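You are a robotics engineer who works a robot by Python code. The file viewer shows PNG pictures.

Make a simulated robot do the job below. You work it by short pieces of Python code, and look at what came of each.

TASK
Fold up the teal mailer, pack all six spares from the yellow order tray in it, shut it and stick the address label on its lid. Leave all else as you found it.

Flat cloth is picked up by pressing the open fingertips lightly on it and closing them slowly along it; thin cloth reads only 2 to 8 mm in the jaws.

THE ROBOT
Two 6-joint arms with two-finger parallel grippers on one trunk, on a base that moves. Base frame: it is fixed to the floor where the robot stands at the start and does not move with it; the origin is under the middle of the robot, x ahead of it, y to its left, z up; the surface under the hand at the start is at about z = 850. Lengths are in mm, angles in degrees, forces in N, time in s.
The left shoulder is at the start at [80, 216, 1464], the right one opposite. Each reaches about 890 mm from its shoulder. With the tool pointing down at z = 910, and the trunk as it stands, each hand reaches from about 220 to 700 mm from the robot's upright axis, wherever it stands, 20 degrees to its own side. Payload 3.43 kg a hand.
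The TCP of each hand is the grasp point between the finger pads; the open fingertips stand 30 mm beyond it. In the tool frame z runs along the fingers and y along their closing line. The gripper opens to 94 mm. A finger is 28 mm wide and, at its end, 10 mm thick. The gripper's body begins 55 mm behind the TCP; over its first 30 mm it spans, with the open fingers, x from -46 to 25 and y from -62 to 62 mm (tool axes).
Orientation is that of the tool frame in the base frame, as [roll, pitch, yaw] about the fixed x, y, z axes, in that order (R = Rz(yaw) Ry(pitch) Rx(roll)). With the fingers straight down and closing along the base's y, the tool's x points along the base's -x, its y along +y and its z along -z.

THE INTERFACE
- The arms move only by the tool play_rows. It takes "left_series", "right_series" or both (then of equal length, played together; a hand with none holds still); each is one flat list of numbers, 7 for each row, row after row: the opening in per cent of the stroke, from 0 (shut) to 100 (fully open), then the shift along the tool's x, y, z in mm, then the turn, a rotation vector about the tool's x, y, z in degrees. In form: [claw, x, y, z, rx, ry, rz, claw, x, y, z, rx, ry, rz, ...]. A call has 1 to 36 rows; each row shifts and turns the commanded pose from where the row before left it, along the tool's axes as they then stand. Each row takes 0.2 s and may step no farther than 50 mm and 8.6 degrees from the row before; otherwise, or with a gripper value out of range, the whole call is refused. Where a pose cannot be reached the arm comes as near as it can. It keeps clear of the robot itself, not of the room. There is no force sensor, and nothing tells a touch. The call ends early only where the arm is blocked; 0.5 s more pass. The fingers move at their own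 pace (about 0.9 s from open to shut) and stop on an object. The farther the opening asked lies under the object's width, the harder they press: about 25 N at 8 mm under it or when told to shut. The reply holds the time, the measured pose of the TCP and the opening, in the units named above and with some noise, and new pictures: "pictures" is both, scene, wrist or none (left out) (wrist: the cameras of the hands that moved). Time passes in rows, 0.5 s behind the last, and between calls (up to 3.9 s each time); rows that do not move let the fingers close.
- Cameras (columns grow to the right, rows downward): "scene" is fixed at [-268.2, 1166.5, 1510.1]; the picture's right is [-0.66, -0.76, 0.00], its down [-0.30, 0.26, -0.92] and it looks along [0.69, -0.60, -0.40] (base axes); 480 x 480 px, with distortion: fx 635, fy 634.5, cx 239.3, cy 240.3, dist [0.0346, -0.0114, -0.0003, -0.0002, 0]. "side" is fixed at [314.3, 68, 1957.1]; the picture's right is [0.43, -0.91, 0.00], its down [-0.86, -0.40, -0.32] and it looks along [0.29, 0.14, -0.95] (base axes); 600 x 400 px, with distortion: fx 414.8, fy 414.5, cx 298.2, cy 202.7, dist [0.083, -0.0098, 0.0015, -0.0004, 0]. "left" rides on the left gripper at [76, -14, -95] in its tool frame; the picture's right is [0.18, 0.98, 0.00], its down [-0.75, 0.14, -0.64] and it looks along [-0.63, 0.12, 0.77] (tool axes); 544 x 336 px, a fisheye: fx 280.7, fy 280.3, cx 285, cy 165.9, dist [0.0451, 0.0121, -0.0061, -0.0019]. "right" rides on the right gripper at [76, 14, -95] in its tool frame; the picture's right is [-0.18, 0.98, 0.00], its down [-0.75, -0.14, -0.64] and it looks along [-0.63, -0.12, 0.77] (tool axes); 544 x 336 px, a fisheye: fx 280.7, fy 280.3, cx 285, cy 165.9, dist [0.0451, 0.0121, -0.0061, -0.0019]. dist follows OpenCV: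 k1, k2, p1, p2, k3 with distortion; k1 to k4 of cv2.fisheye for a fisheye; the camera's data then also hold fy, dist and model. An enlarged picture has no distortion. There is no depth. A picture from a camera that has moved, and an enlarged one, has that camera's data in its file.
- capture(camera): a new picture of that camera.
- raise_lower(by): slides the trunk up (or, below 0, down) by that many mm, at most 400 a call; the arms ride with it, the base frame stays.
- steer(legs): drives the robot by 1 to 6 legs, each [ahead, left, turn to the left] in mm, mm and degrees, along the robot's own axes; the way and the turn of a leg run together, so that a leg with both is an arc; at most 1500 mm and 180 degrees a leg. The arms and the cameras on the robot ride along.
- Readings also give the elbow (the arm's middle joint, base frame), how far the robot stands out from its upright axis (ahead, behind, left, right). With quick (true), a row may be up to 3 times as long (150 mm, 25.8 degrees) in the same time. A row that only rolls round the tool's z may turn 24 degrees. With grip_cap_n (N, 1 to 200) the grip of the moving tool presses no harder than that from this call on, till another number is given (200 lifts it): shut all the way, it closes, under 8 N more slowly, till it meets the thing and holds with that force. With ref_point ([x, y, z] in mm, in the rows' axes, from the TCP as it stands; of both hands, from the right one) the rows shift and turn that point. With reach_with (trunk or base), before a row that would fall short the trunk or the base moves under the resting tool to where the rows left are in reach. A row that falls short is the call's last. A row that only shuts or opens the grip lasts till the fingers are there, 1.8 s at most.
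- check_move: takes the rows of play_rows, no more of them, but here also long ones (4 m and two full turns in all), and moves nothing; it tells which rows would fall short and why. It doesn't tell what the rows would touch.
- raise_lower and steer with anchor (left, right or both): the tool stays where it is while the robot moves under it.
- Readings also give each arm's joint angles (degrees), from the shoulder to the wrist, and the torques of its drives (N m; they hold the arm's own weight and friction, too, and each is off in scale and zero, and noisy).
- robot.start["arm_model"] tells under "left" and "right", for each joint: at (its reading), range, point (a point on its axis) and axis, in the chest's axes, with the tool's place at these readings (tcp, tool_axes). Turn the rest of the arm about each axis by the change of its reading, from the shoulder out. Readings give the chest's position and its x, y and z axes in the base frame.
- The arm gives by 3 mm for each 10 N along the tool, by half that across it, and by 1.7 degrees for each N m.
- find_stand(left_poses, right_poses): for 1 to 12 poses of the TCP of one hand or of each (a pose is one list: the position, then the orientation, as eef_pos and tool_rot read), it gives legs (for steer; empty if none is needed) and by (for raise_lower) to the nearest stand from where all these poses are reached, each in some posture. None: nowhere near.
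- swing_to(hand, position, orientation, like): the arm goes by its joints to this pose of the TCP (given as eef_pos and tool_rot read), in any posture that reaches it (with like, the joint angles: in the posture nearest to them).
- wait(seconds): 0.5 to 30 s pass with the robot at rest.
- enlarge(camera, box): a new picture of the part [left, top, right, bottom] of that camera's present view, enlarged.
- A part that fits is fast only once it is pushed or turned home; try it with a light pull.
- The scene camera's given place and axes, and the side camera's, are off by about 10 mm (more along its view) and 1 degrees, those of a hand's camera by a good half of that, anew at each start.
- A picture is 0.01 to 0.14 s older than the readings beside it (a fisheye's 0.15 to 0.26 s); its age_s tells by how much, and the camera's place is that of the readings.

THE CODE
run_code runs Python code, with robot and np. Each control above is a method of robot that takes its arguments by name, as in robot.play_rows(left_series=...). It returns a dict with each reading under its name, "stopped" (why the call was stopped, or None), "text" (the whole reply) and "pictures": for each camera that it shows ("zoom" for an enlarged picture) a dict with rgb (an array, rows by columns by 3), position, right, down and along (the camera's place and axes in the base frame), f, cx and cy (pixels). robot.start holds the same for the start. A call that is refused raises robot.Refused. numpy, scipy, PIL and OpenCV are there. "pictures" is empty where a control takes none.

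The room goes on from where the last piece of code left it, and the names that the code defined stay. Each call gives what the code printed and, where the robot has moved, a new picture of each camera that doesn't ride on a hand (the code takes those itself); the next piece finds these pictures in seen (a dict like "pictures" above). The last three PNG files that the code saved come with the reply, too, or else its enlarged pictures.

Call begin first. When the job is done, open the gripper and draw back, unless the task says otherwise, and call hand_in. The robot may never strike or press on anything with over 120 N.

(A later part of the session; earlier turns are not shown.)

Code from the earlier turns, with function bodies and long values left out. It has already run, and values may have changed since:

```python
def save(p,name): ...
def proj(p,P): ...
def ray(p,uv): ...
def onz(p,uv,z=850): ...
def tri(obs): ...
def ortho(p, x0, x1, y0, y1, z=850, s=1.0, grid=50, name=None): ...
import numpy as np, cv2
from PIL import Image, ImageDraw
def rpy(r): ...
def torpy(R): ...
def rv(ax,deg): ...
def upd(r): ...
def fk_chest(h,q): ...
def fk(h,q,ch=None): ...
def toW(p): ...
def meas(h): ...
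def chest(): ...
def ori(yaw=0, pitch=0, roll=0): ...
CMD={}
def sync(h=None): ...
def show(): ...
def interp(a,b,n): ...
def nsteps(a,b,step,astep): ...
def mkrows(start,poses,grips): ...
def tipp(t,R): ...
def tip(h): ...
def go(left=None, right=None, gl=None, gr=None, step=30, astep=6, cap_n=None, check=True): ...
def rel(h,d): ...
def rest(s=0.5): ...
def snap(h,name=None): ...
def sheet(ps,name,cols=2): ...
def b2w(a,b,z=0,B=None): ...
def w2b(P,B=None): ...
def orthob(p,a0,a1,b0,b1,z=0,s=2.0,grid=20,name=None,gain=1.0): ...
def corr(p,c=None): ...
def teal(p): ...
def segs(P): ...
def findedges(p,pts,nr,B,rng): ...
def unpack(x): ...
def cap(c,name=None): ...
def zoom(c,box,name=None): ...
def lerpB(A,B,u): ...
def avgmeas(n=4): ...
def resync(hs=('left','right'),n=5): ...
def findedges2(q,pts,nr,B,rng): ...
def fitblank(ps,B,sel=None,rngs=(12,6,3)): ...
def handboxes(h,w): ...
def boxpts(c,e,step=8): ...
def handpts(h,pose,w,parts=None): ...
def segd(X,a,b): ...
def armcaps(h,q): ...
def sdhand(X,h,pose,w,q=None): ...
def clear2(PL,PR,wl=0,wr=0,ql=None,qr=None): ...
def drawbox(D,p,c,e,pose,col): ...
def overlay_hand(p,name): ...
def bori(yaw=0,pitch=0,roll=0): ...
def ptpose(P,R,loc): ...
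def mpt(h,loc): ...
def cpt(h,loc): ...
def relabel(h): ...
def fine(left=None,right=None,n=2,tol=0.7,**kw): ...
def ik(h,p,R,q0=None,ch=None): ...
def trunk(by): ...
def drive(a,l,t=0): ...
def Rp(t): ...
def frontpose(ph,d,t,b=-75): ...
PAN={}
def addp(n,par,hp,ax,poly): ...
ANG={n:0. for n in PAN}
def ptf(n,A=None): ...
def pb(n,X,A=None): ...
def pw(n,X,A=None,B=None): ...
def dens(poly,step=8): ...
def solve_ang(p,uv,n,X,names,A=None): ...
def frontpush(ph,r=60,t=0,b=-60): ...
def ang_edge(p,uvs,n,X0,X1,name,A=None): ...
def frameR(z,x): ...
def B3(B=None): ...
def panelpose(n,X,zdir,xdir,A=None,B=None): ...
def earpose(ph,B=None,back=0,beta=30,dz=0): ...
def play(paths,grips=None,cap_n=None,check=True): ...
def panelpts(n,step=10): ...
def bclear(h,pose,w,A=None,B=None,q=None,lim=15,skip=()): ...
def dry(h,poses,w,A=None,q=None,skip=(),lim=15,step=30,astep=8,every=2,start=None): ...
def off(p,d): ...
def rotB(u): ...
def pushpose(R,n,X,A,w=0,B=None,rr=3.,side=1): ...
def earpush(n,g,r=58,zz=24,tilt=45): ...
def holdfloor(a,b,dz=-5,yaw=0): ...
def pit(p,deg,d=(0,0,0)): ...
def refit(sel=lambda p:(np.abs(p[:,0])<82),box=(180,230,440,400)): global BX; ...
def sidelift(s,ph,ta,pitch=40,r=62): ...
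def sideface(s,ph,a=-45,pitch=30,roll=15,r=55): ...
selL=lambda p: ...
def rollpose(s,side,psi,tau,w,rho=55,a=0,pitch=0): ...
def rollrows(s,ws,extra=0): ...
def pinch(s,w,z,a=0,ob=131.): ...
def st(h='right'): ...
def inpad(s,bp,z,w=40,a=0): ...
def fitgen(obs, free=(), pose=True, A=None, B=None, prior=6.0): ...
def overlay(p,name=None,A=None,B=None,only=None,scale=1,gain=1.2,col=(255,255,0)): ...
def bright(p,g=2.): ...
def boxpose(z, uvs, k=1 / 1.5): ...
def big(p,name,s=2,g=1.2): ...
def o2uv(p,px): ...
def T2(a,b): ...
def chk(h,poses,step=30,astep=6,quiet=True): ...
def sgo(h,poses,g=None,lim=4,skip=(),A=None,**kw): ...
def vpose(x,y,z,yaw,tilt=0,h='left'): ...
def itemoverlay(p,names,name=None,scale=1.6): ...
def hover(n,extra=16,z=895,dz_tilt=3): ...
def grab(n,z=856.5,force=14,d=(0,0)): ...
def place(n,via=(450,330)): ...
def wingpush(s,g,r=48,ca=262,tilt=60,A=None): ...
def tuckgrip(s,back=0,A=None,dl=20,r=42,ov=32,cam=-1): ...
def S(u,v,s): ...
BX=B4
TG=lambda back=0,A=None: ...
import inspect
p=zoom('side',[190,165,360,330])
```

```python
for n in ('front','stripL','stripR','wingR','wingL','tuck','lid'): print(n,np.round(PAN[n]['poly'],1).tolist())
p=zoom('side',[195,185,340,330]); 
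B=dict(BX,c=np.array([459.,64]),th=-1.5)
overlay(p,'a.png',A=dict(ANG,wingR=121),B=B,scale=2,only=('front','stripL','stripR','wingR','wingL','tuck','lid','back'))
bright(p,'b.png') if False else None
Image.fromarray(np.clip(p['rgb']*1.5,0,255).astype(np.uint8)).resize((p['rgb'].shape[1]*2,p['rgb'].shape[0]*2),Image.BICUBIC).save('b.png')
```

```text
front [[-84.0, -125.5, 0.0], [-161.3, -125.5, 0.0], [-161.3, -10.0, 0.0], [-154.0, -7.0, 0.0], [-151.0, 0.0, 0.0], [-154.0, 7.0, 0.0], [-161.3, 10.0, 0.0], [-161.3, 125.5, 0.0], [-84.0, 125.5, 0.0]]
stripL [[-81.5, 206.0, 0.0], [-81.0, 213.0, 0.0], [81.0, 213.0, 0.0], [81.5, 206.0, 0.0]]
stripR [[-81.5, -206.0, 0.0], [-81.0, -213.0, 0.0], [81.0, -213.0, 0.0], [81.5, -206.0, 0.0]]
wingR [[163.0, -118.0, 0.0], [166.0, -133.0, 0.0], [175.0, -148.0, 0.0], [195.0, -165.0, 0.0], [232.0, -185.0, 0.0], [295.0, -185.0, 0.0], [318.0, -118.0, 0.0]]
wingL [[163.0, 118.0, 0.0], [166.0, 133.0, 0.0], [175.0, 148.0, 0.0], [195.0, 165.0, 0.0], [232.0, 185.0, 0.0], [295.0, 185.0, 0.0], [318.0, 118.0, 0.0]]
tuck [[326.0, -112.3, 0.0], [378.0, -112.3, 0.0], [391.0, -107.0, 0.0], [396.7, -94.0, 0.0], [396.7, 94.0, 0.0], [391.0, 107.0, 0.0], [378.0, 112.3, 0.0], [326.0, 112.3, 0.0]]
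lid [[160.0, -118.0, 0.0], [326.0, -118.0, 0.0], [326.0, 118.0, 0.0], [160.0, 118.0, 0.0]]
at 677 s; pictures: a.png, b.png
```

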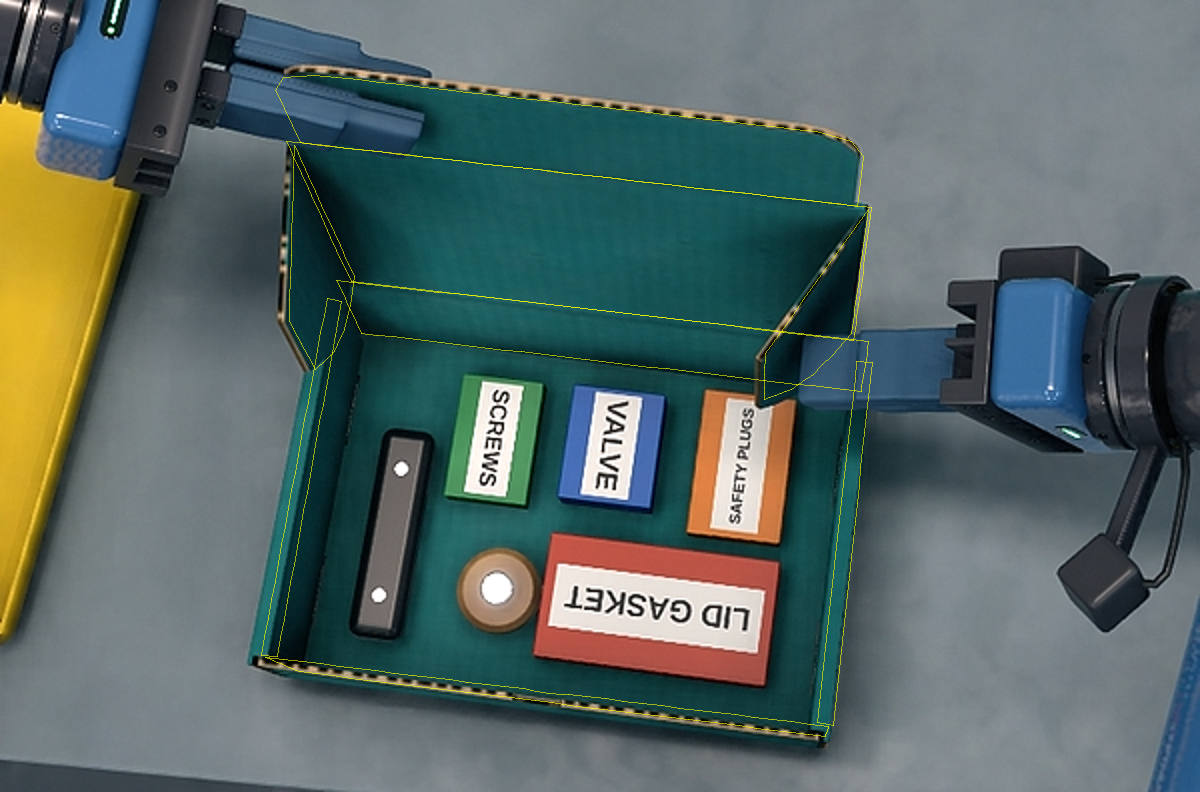

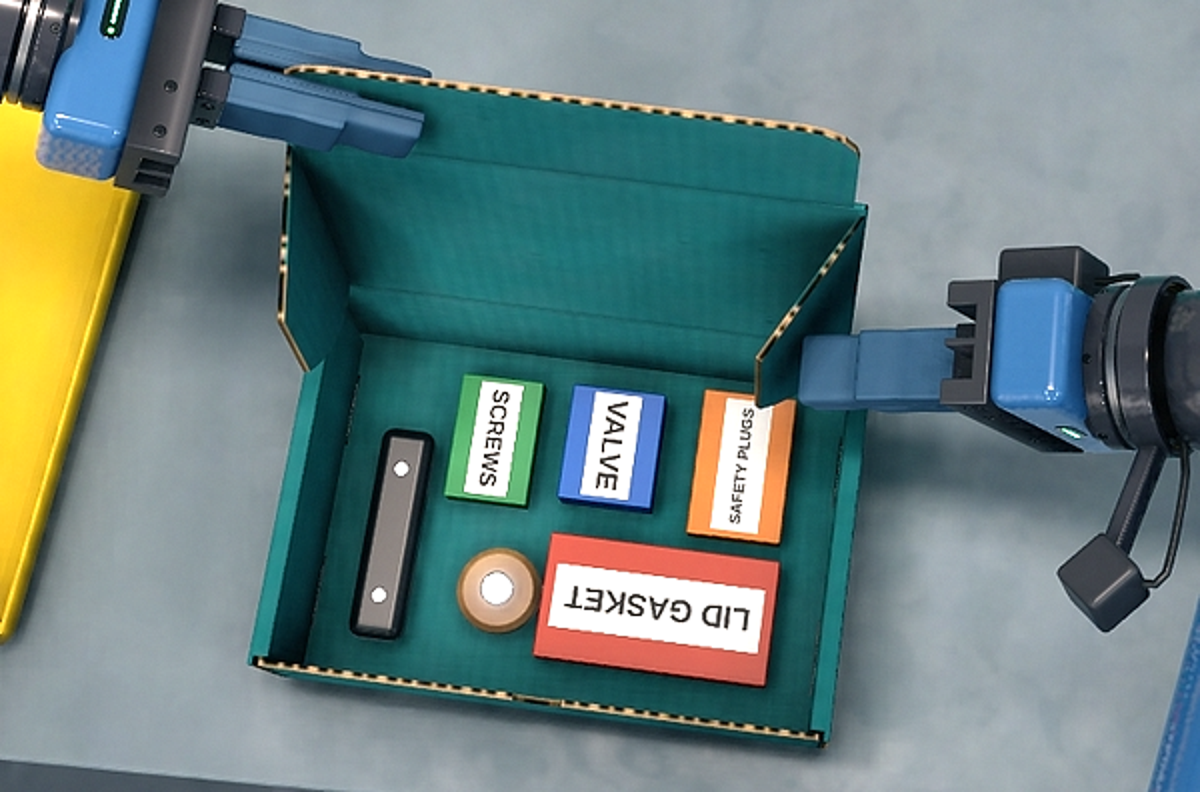

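```python
obs=[(p,S(254,660,2),'front',np.array([-161.3,125.5,-1.5])),(p,S(822,738,2),'front',np.array([-161.3,-125.5,-1.5])),
     (p,S(864,207,2),'lid',np.array([326,-118,-1.5])),(p,S(290,147,2),'lid',np.array([326,118,-1.5])),
     (p,S(758,358,2),'wingR',np.array([295,-185,-1.5])),(p,S(759,404,2),'wingR',np.array([232,-185,-1.5]))]
B,A=fitgen(obs,free=('wingR','lid'),A=dict(ANG,wingR=121))
BX.update(B); ANG['lid']=A['lid']
play({'right':[wingpush('R',g,r=52) for g in np.arange(124,146.1,4.4)]})
p=zoom('side',[195,185,340,330]); overlay(p,'a.png',A=dict(ANG,wingR=146),scale=2,only=('front','wingR','wingL','tuck','lid'))
show()
```

```text
pose [457.1  66.3] -1.93 {'wingR': np.float64(122.9), 'lid': np.float64(0.5)} res [ 1.9 -0.8 -0.1 -0.4  0.8 -0.   1.6 -1.6  0.5 -3.   2.3 -0.3  0.2 -0.3  0.  -0.6 -0.3 -0.1]
left tcp [ 577.   150.6 1136.8] tip [ 575.8  122.5 1126.4] err [-0.5  5.4 -1.3] rerr [ 0.4 -0.1 -0.5] w 6.9 q [   7.1   34.8    0.    72.6   72.7 -104.   109.4]
right tcp [ 513.3  -42.4 1039.1] tip [ 514.2  -16.5 1024.1] err [ 0.1 -2.9 -1. ] rerr [-0.1  0.2 -0.4] w 0.0 q [   7.6   20.6    0.    83.5   61.6 -102.3    9.6]
chest [ -43.1   65.8 1427.2] t 678.3 stopped None
at 678 s; pictures: scene, side, a.png
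```

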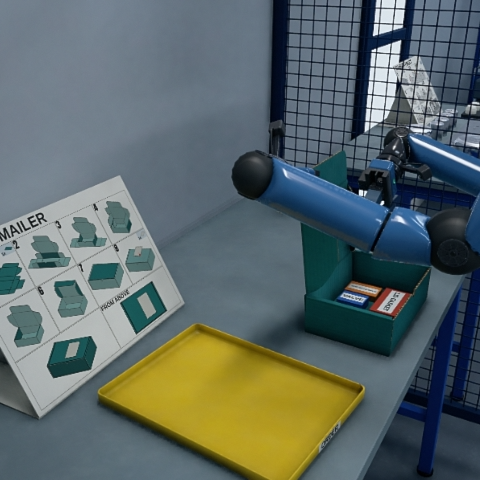

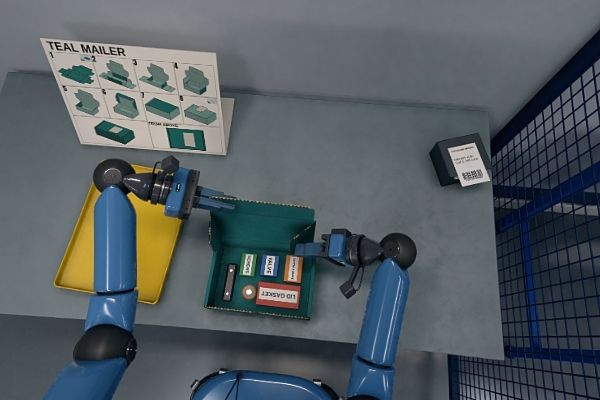

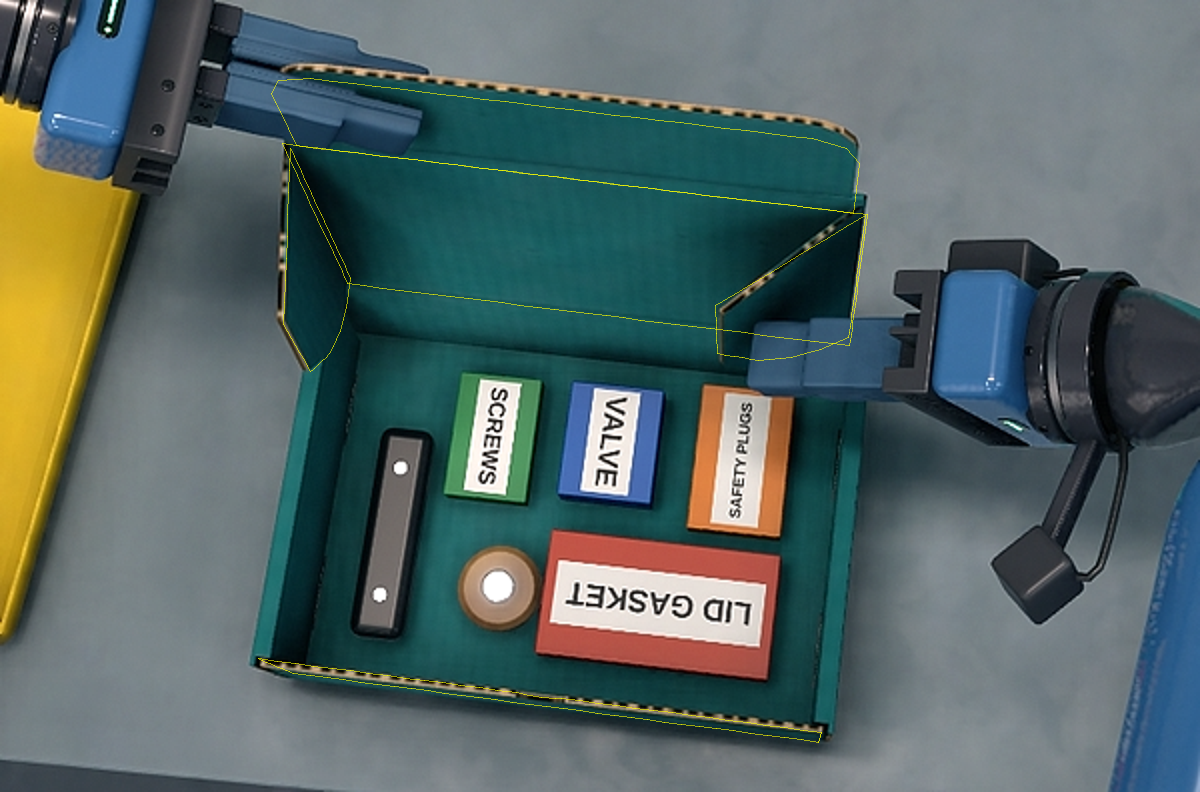

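```python
obs=[(p,S(256,660,2),'front',np.array([-161.3,125.5,-1.5])),(p,S(827,730,2),'front',np.array([-161.3,-125.5,-1.5])),
     (p,S(862,196,2),'lid',np.array([326,-118,-1.5])),(p,S(287,146,2),'lid',np.array([326,118,-1.5])),
     (p,S(720,309,2),'wingR',np.array([295,-185,-1.5])),(p,S(720,358,2),'wingR',np.array([232,-185,-1.5]))]
B,A=fitgen(obs,free=('wingR','lid'),A=dict(ANG,wingR=141))
overlay(p,'a.png',A=A,B=B,scale=2,only=('front','wingR','wingL','tuck','lid'))
```

```text
pose [458.8  66.3] -1.11 {'wingR': np.float64(143.0), 'lid': np.float64(0.4)} res [ 2.2 -1.  -0.1 -1.   0.7 -0.1  1.3 -2.3  0.4 -3.3  2.3 -0.4 -0.   0.1 -0.   0.6  0.3  0.1]
at 678 s; pictures: a.png
```

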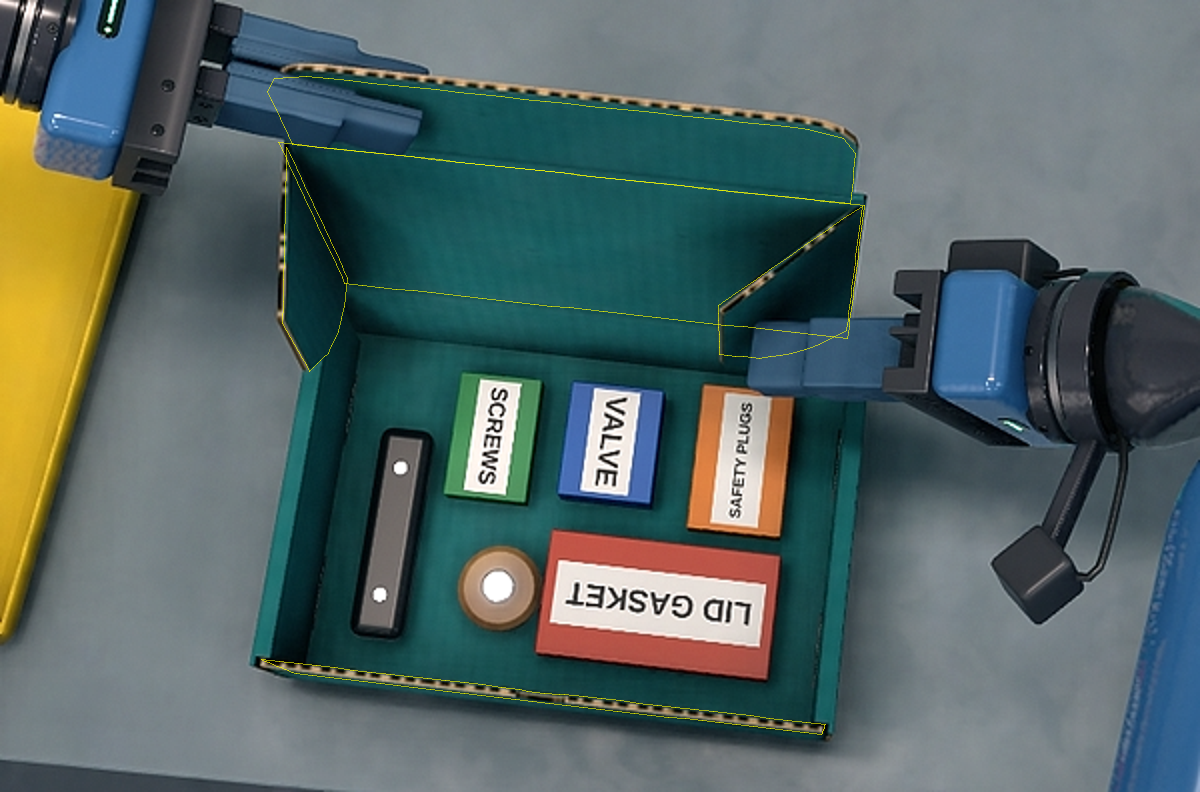

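```python
BX.update(B)
play({'right':[wingpush('R',g,r=52) for g in (146,149,151,151)]})
p=zoom('side',[195,185,340,330]); overlay(p,'a.png',A=dict(ANG,wingR=149),scale=1.5,only=('front','wingR','wingL','tuck','lid'))
play({'right':[wingpush('R',g,r=52) for g in (145,135,122,110,98,85,70)]})
p=zoom('side',[195,185,340,330]); overlay(p,'b.png',A=dict(ANG,wingR=98),scale=2,only=('front','wingR','wingL','tuck','lid'))
```

```text
at 681 s; pictures: scene, side, a.png, b.png
```

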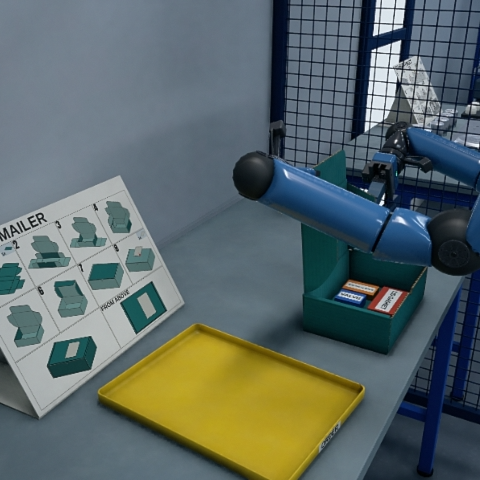

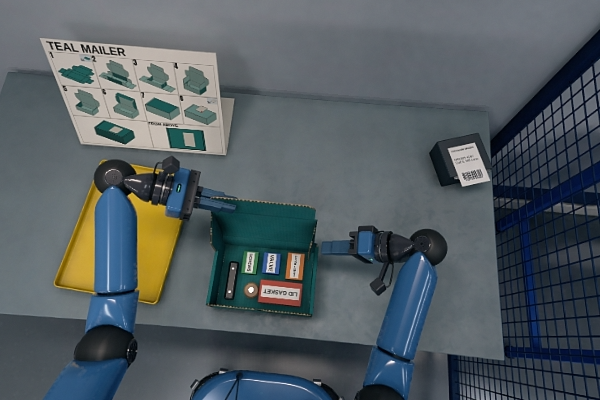

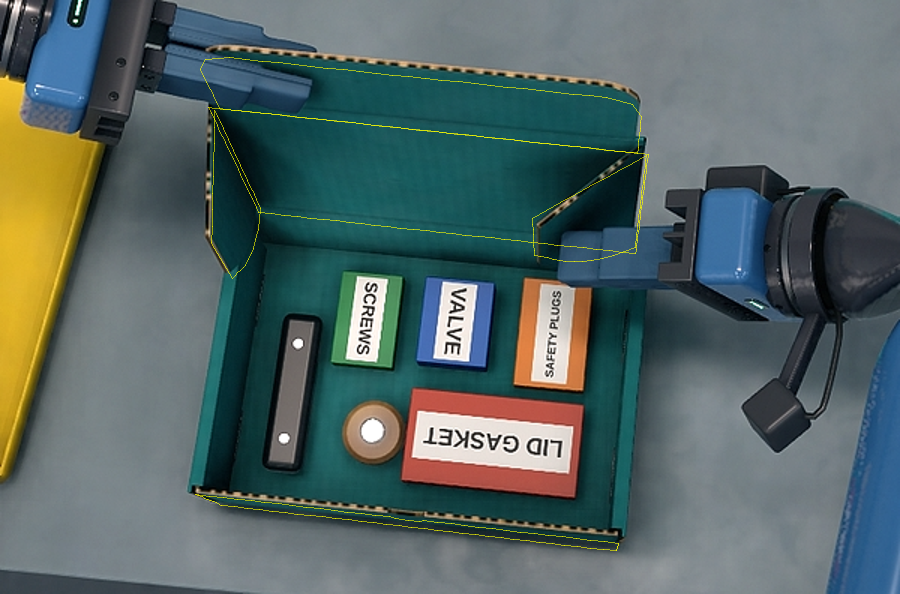

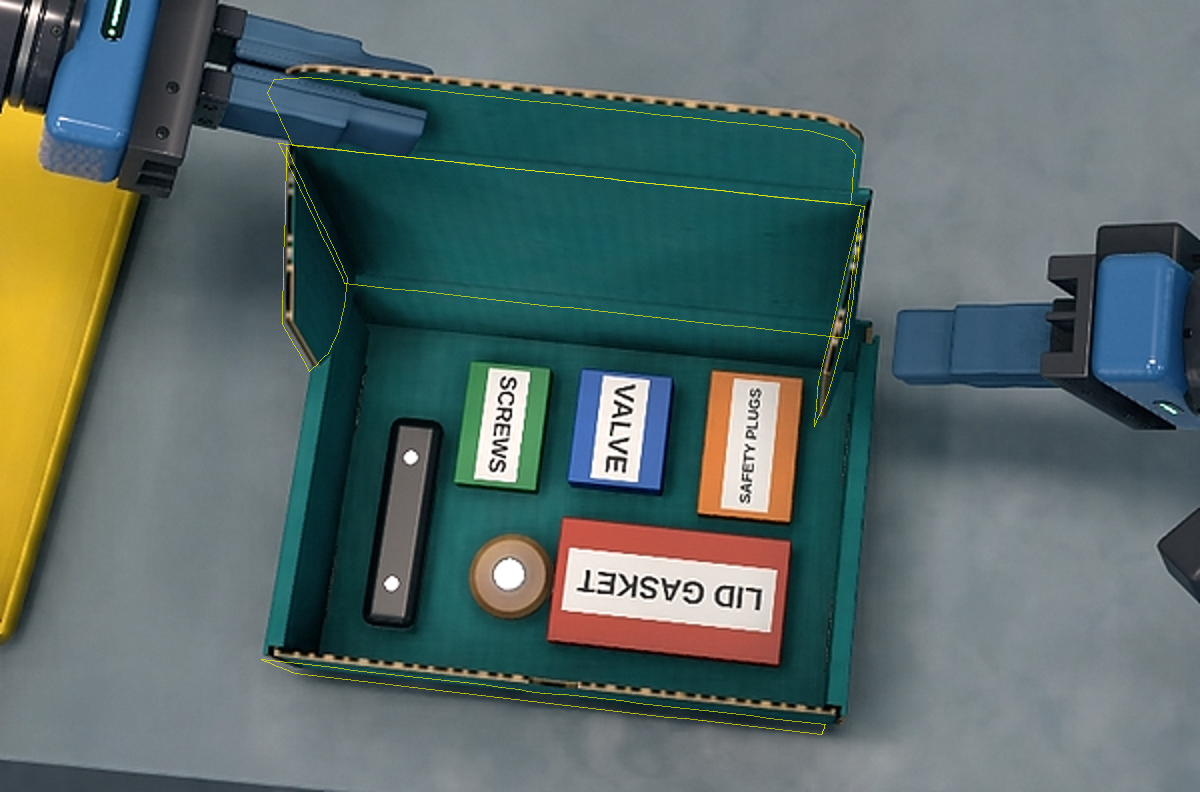

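```python
obs=[(p,S(270,653,2),'front',np.array([-161.3,125.5,-1.5])),(p,S(839,715,2),'front',np.array([-161.3,-125.5,-1.5])),
     (p,S(869,190,2),'lid',np.array([326,-118,-1.5])),(p,S(291,147,2),'lid',np.array([326,118,-1.5])),
     (p,S(837,345,2),'wingR',np.array([295,-185,-1.5])),(p,S(820,410,2),'wingR',np.array([232,-185,-1.5])),
     (p,S(290,316,2),'wingL',np.array([295,185,-1.5])),(p,S(314,364,2),'wingL',np.array([232,185,-1.5]))]
B,A=fitgen(obs,free=('wingR','wingL','lid'),A=dict(ANG,wingR=98))
overlay(p,'a.png',A=A,B=B,scale=2,only=('front','wingR','wingL','tuck','lid','stripL','stripR'))
c=cap('right'); Image.fromarray(np.clip(c['rgb']*1.3,0,255).astype(np.uint8)).resize((1088,672),Image.BICUBIC).save('b.png')
c2=cap('left'); overlay(c2,'c.png',A=A,B=B,scale=2,only=('front','wingR','wingL','tuck','lid','stripL','stripR'))
```

```text
pose [464.2  61.9] 0.09 {'wingR': np.float64(99.5), 'wingL': np.float64(96.2), 'lid': np.float64(0.5)} res [ 2.6 -1.7 -0.2  0.4  1.9 -0.   0.8  2.6  0.2 -3.   5.2  0.4 -2.7 -7.6 -0.5  1.6  0.5  0.3 -0.6 -0.4 -0.2  0.7 -0.3  0.1]
at 681 s; pictures: a.png, b.png, c.png
```

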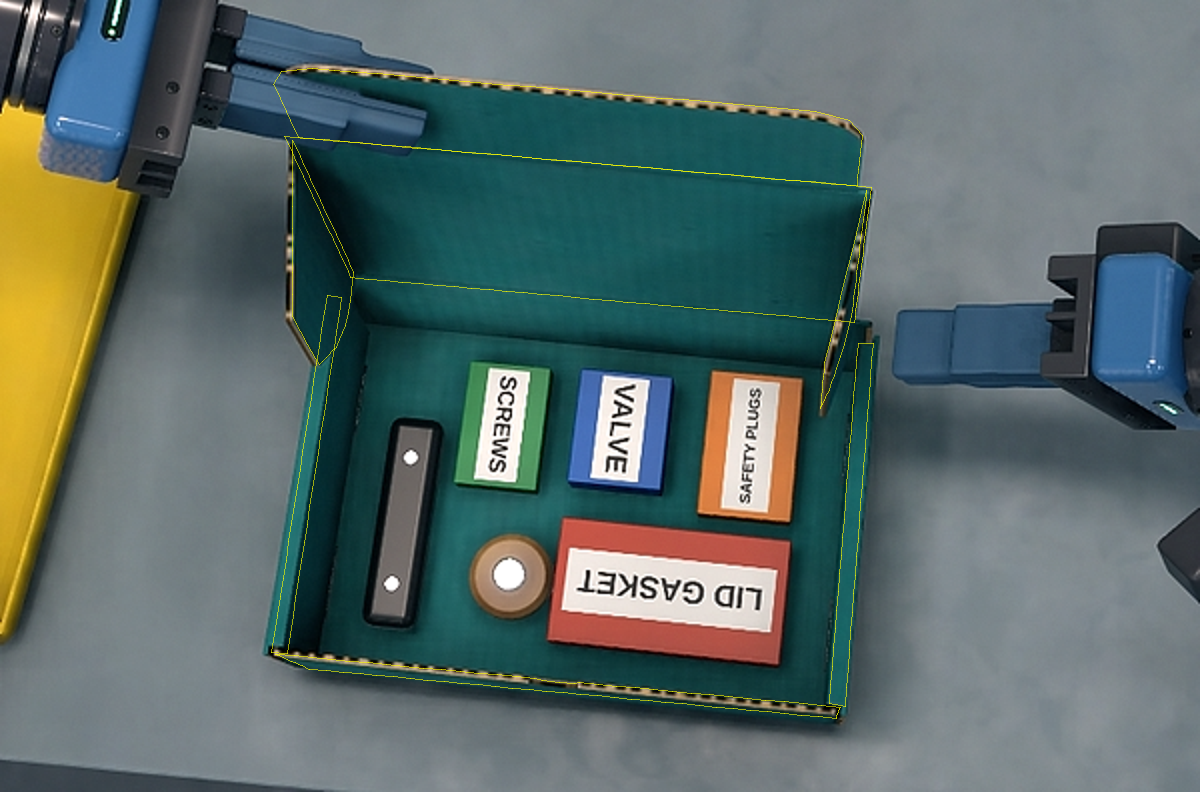

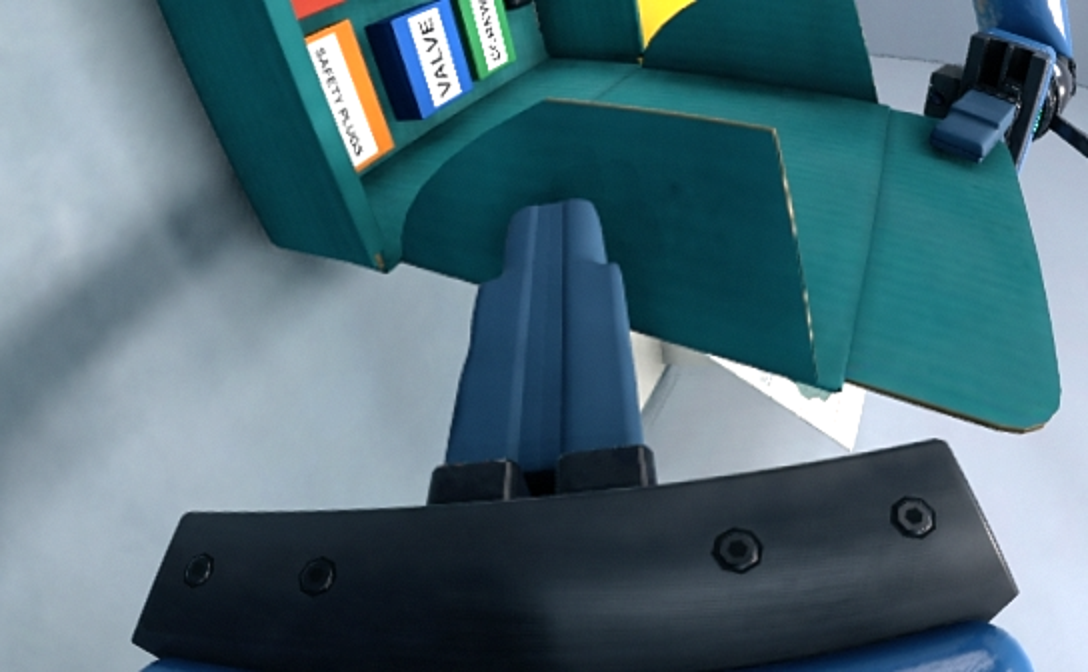

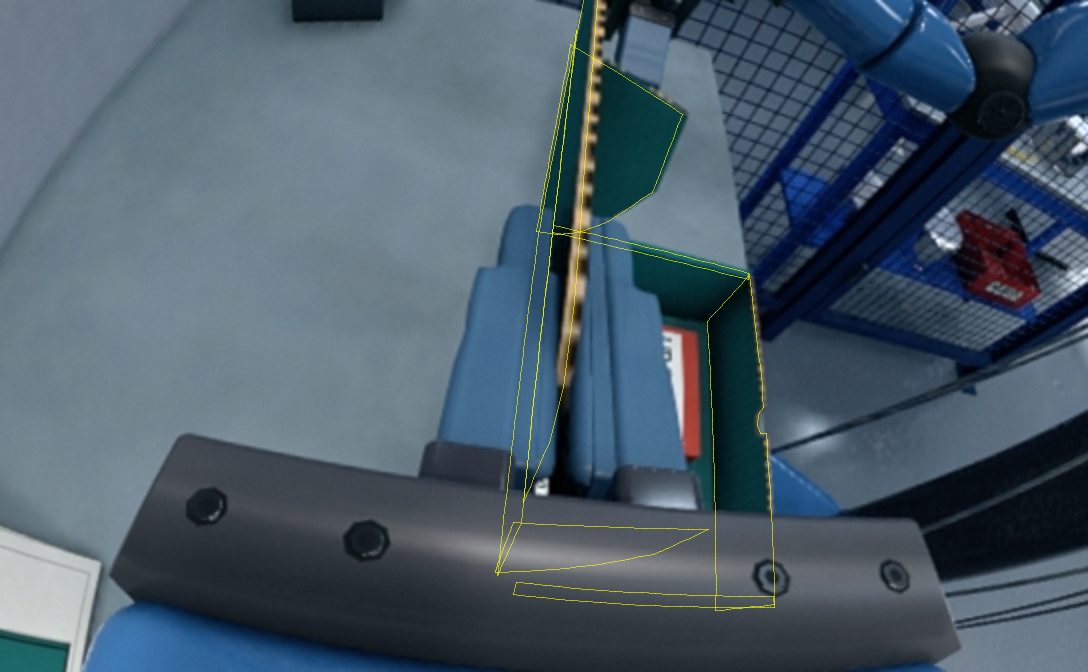

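```python
BX.update(B); ANG.update(wingR=A['wingR'],wingL=A['wingL'],lid=A['lid'])
def tuckT(A,B=None):
    R,t=ptf('tuck',A); return pw('tuck',np.array([326.,0,0]),A,B),B3(B)@R
P0,R0=tuckT(ANG); relp=R0.T@(CMD['left'][0]-P0); relR=R0.T@CMD['left'][1]
def TGr(A,back=0):
    P,R=tuckT(A); Rh=R@relR; return (P+R@relp-back*Rh[:,2],Rh)
q=None
for be,ph in [(0.5,0.5),(10,20),(20,40),(30,60),(38,75),(42,85),(45,90),(48,95)]:
    A_=dict(ANG,lid=be,tuck=ph); P=TGr(A_); q,e=ik('left',*P,q)
    print(be,ph,np.round(P[0]),np.round(q),round(e,1),{k:v for k,v in bclear('left',P,7,A_,None,q,8).items() if k!='tuck'}, round(clear2(P,CMD['right'],7,0),0) if np.isscalar(clear2(P,CMD['right'],7,0)) else clear2(P,CMD['right'],7,0))
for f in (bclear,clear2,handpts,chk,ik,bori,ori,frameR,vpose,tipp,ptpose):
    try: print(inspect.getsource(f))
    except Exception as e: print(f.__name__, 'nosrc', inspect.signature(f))
```

```text
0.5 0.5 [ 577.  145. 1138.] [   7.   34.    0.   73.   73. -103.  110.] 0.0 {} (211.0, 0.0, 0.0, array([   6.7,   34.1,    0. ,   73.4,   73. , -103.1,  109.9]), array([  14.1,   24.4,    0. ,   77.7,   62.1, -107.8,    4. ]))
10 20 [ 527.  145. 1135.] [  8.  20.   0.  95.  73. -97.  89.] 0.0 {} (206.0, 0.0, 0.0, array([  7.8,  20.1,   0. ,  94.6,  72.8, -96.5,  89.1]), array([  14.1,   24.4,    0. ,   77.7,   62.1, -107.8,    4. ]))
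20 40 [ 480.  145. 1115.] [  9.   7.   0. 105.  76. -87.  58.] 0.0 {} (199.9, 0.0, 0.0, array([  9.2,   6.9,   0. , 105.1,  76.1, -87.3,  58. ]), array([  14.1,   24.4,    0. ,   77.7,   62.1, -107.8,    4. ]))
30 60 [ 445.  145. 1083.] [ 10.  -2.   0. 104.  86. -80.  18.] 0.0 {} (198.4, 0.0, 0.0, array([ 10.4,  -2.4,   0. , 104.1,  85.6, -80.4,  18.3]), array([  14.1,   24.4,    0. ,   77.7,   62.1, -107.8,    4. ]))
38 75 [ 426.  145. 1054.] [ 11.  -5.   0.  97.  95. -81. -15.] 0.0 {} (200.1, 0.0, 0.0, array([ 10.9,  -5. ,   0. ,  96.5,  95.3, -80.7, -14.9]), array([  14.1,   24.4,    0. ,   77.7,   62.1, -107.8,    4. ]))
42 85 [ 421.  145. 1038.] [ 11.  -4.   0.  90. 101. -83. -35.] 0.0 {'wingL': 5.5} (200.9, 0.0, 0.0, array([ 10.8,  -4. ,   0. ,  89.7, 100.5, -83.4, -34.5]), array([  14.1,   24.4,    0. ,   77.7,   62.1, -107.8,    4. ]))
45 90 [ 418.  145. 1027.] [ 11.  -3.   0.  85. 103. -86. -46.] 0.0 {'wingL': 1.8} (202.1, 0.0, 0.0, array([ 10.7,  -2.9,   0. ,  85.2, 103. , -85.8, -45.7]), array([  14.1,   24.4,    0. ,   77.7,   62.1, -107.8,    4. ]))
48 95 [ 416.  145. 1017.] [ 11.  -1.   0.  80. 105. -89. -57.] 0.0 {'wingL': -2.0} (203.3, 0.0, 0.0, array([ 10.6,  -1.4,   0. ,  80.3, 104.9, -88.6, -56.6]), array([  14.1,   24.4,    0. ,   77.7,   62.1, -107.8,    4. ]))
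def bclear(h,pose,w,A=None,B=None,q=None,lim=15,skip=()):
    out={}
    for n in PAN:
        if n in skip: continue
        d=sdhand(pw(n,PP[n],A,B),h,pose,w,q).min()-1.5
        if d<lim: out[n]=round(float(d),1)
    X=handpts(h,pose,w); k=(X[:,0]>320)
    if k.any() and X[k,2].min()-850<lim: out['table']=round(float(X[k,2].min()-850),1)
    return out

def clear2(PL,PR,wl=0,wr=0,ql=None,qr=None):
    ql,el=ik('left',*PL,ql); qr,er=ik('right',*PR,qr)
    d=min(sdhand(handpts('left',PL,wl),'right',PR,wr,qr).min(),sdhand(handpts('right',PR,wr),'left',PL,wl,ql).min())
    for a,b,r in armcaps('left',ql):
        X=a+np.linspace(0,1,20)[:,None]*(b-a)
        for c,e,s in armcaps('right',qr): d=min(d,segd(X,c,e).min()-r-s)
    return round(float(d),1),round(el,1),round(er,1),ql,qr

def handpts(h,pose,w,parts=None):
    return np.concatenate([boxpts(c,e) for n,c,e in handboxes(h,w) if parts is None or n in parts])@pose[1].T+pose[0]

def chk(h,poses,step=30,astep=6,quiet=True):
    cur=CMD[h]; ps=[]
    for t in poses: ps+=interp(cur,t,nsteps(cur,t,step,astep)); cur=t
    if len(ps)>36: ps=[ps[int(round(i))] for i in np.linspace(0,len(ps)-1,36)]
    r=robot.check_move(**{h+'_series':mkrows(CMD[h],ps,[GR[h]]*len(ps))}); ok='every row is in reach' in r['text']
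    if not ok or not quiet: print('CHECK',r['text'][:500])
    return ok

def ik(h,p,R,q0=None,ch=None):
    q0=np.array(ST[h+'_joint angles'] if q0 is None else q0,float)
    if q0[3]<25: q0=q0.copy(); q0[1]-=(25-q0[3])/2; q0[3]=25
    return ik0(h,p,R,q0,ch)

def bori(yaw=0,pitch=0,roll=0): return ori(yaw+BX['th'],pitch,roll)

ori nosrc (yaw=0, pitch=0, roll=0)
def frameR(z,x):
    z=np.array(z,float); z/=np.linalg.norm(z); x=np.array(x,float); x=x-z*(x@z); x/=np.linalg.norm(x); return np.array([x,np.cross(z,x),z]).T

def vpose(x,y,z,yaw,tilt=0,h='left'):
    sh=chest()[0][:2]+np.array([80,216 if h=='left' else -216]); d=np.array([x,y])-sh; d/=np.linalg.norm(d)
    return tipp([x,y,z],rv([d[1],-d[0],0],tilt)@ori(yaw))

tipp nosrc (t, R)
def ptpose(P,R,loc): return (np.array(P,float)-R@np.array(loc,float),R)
at 681 s; pictures: none, as the robot has not moved
```

```python
def LT(be,ph,**k): return dict(ANG,lid=be,tuck=ph,**k)
ps=[TGr(LT(b,2*b)) for b in np.arange(2,22.1,1.25)]
print(chk('left',ps))
play({'left':ps})
show()
A_=LT(22,44)
p=zoom('side',[195,195,340,335]); overlay(p,'a.png',A=A_,scale=2,only=('front','wingR','wingL','tuck','lid'))
c=cap('right'); overlay(c,'b.png',A=A_,scale=2,only=('wingR','stripR','lid','back'),gain=1.3)
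q=zoom('scene',[285,220,445,365]); overlay(q,'c.png',A=A_,scale=2,only=('wingL','stripL','back'),gain=1.5)
```

```text
True
left tcp [ 471.9  147.5 1109.3] tip [ 480.7  119.3 1104. ] err [-0.1  2.5 -0.2] rerr [ 0.   0.3 -0.2] w 6.9 q [  9.8   5.    0.  105.7  77.5 -86.1  51. ]
right tcp [ 523.1 -101.8 1036.8] tip [ 523.7  -75.8 1021.7] err [ 0.7  0.1 -4. ] rerr [-0.2  0.2 -0.2] w 0.0 q [  14.    24.9    0.    76.7   61.8 -107.4    3.7]
chest [ -45.9   68.  1427.9] t 684.7 stopped None
at 685 s; pictures: scene, side, a.png, b.png, c.png
```

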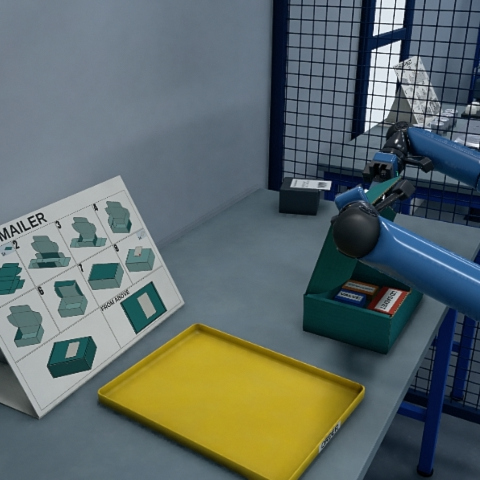

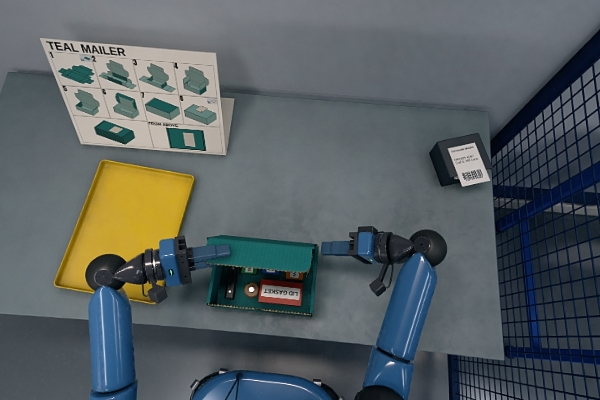

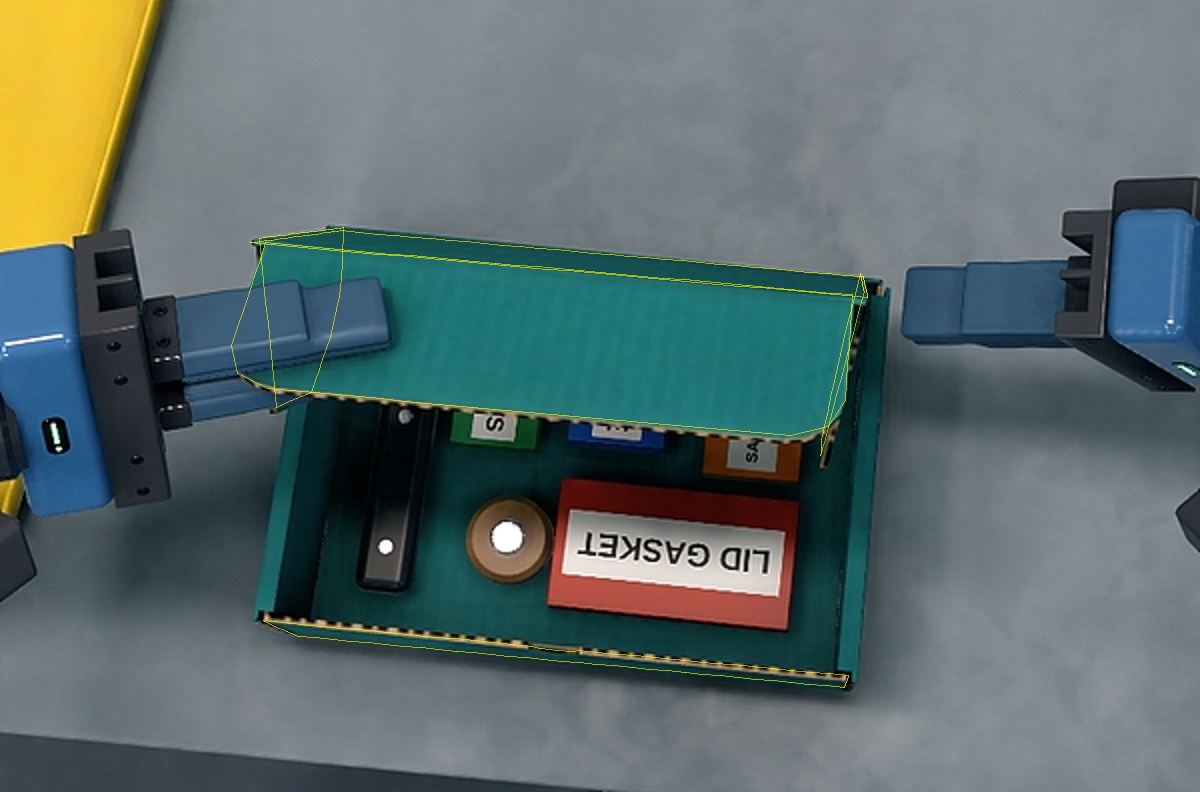

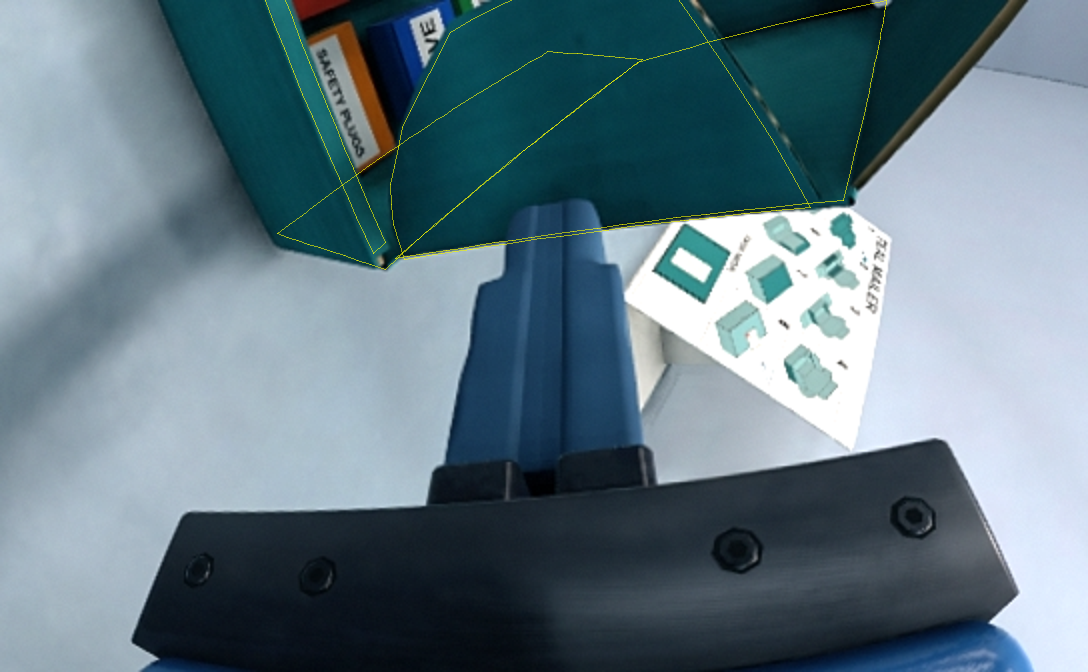

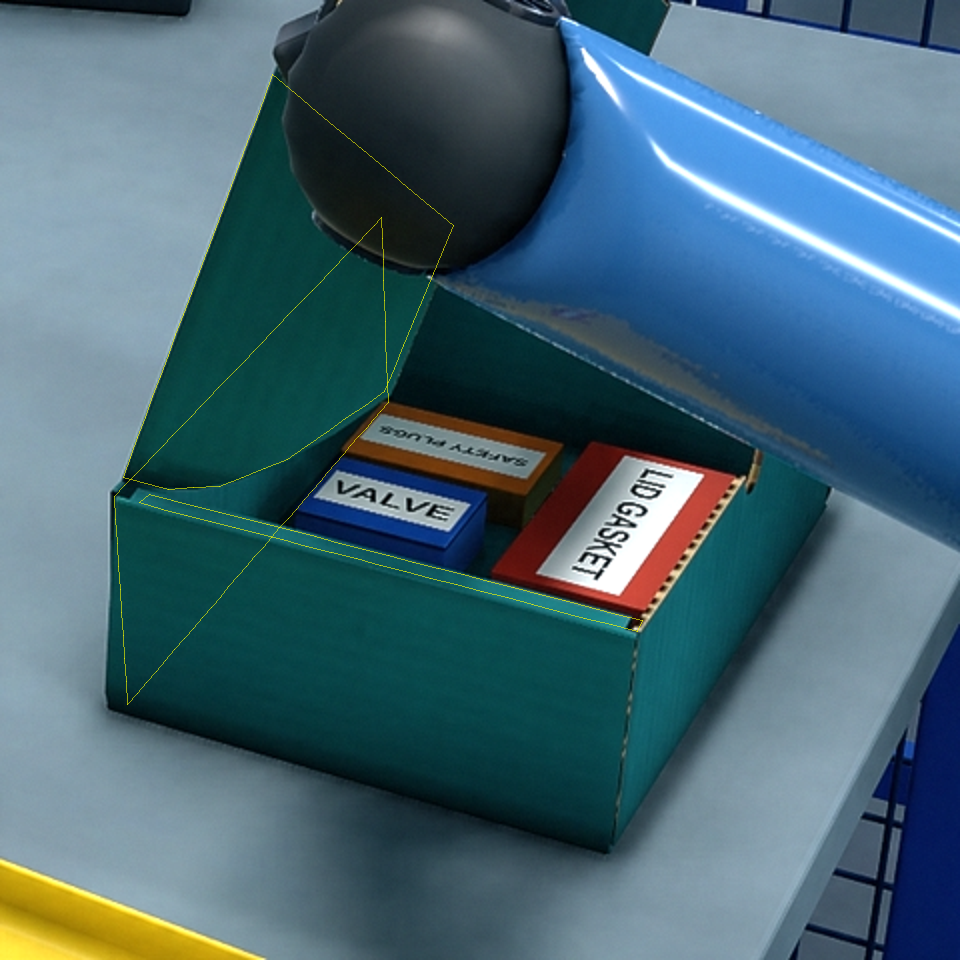

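```python
ps=[TGr(LT(b,2*b)) for b in np.arange(23,36.1,1.0)]
print(chk('left',ps))
play({'left':ps})
show()
A_=LT(36,72)
p=zoom('side',[195,195,340,335]); overlay(p,'a.png',A=A_,scale=2,only=('front','wingR','wingL','tuck','lid'))
c=cap('right'); overlay(c,'b.png',A=A_,scale=2,only=('wingR','stripR','lid','back'),gain=1.3)
q=zoom('scene',[285,220,445,365]); overlay(q,'c.png',A=A_,scale=2,only=('wingL','stripL','back'),gain=1.5)
```

```text
True
left tcp [ 429.2  148.3 1063. ] tip [ 439.3  120.2 1065.1] err [-0.7  3.4  1.7] rerr [-0.1 -0.3 -0.1] w 6.9 q [ 11.3  -4.4   0.   98.5  93.3 -80.6  -7.6]
right tcp [ 523.1 -102.  1036.8] tip [ 523.6  -76.  1021.7] err [ 0.6 -0.1 -4. ] rerr [-0.2  0.2 -0.2] w 0.0 q [  14.    24.8    0.    76.7   61.7 -107.4    3.7]
chest [ -46.    67.8 1427.9] t 687.8 stopped None
at 688 s; pictures: scene, side, a.png, b.png, c.png
```

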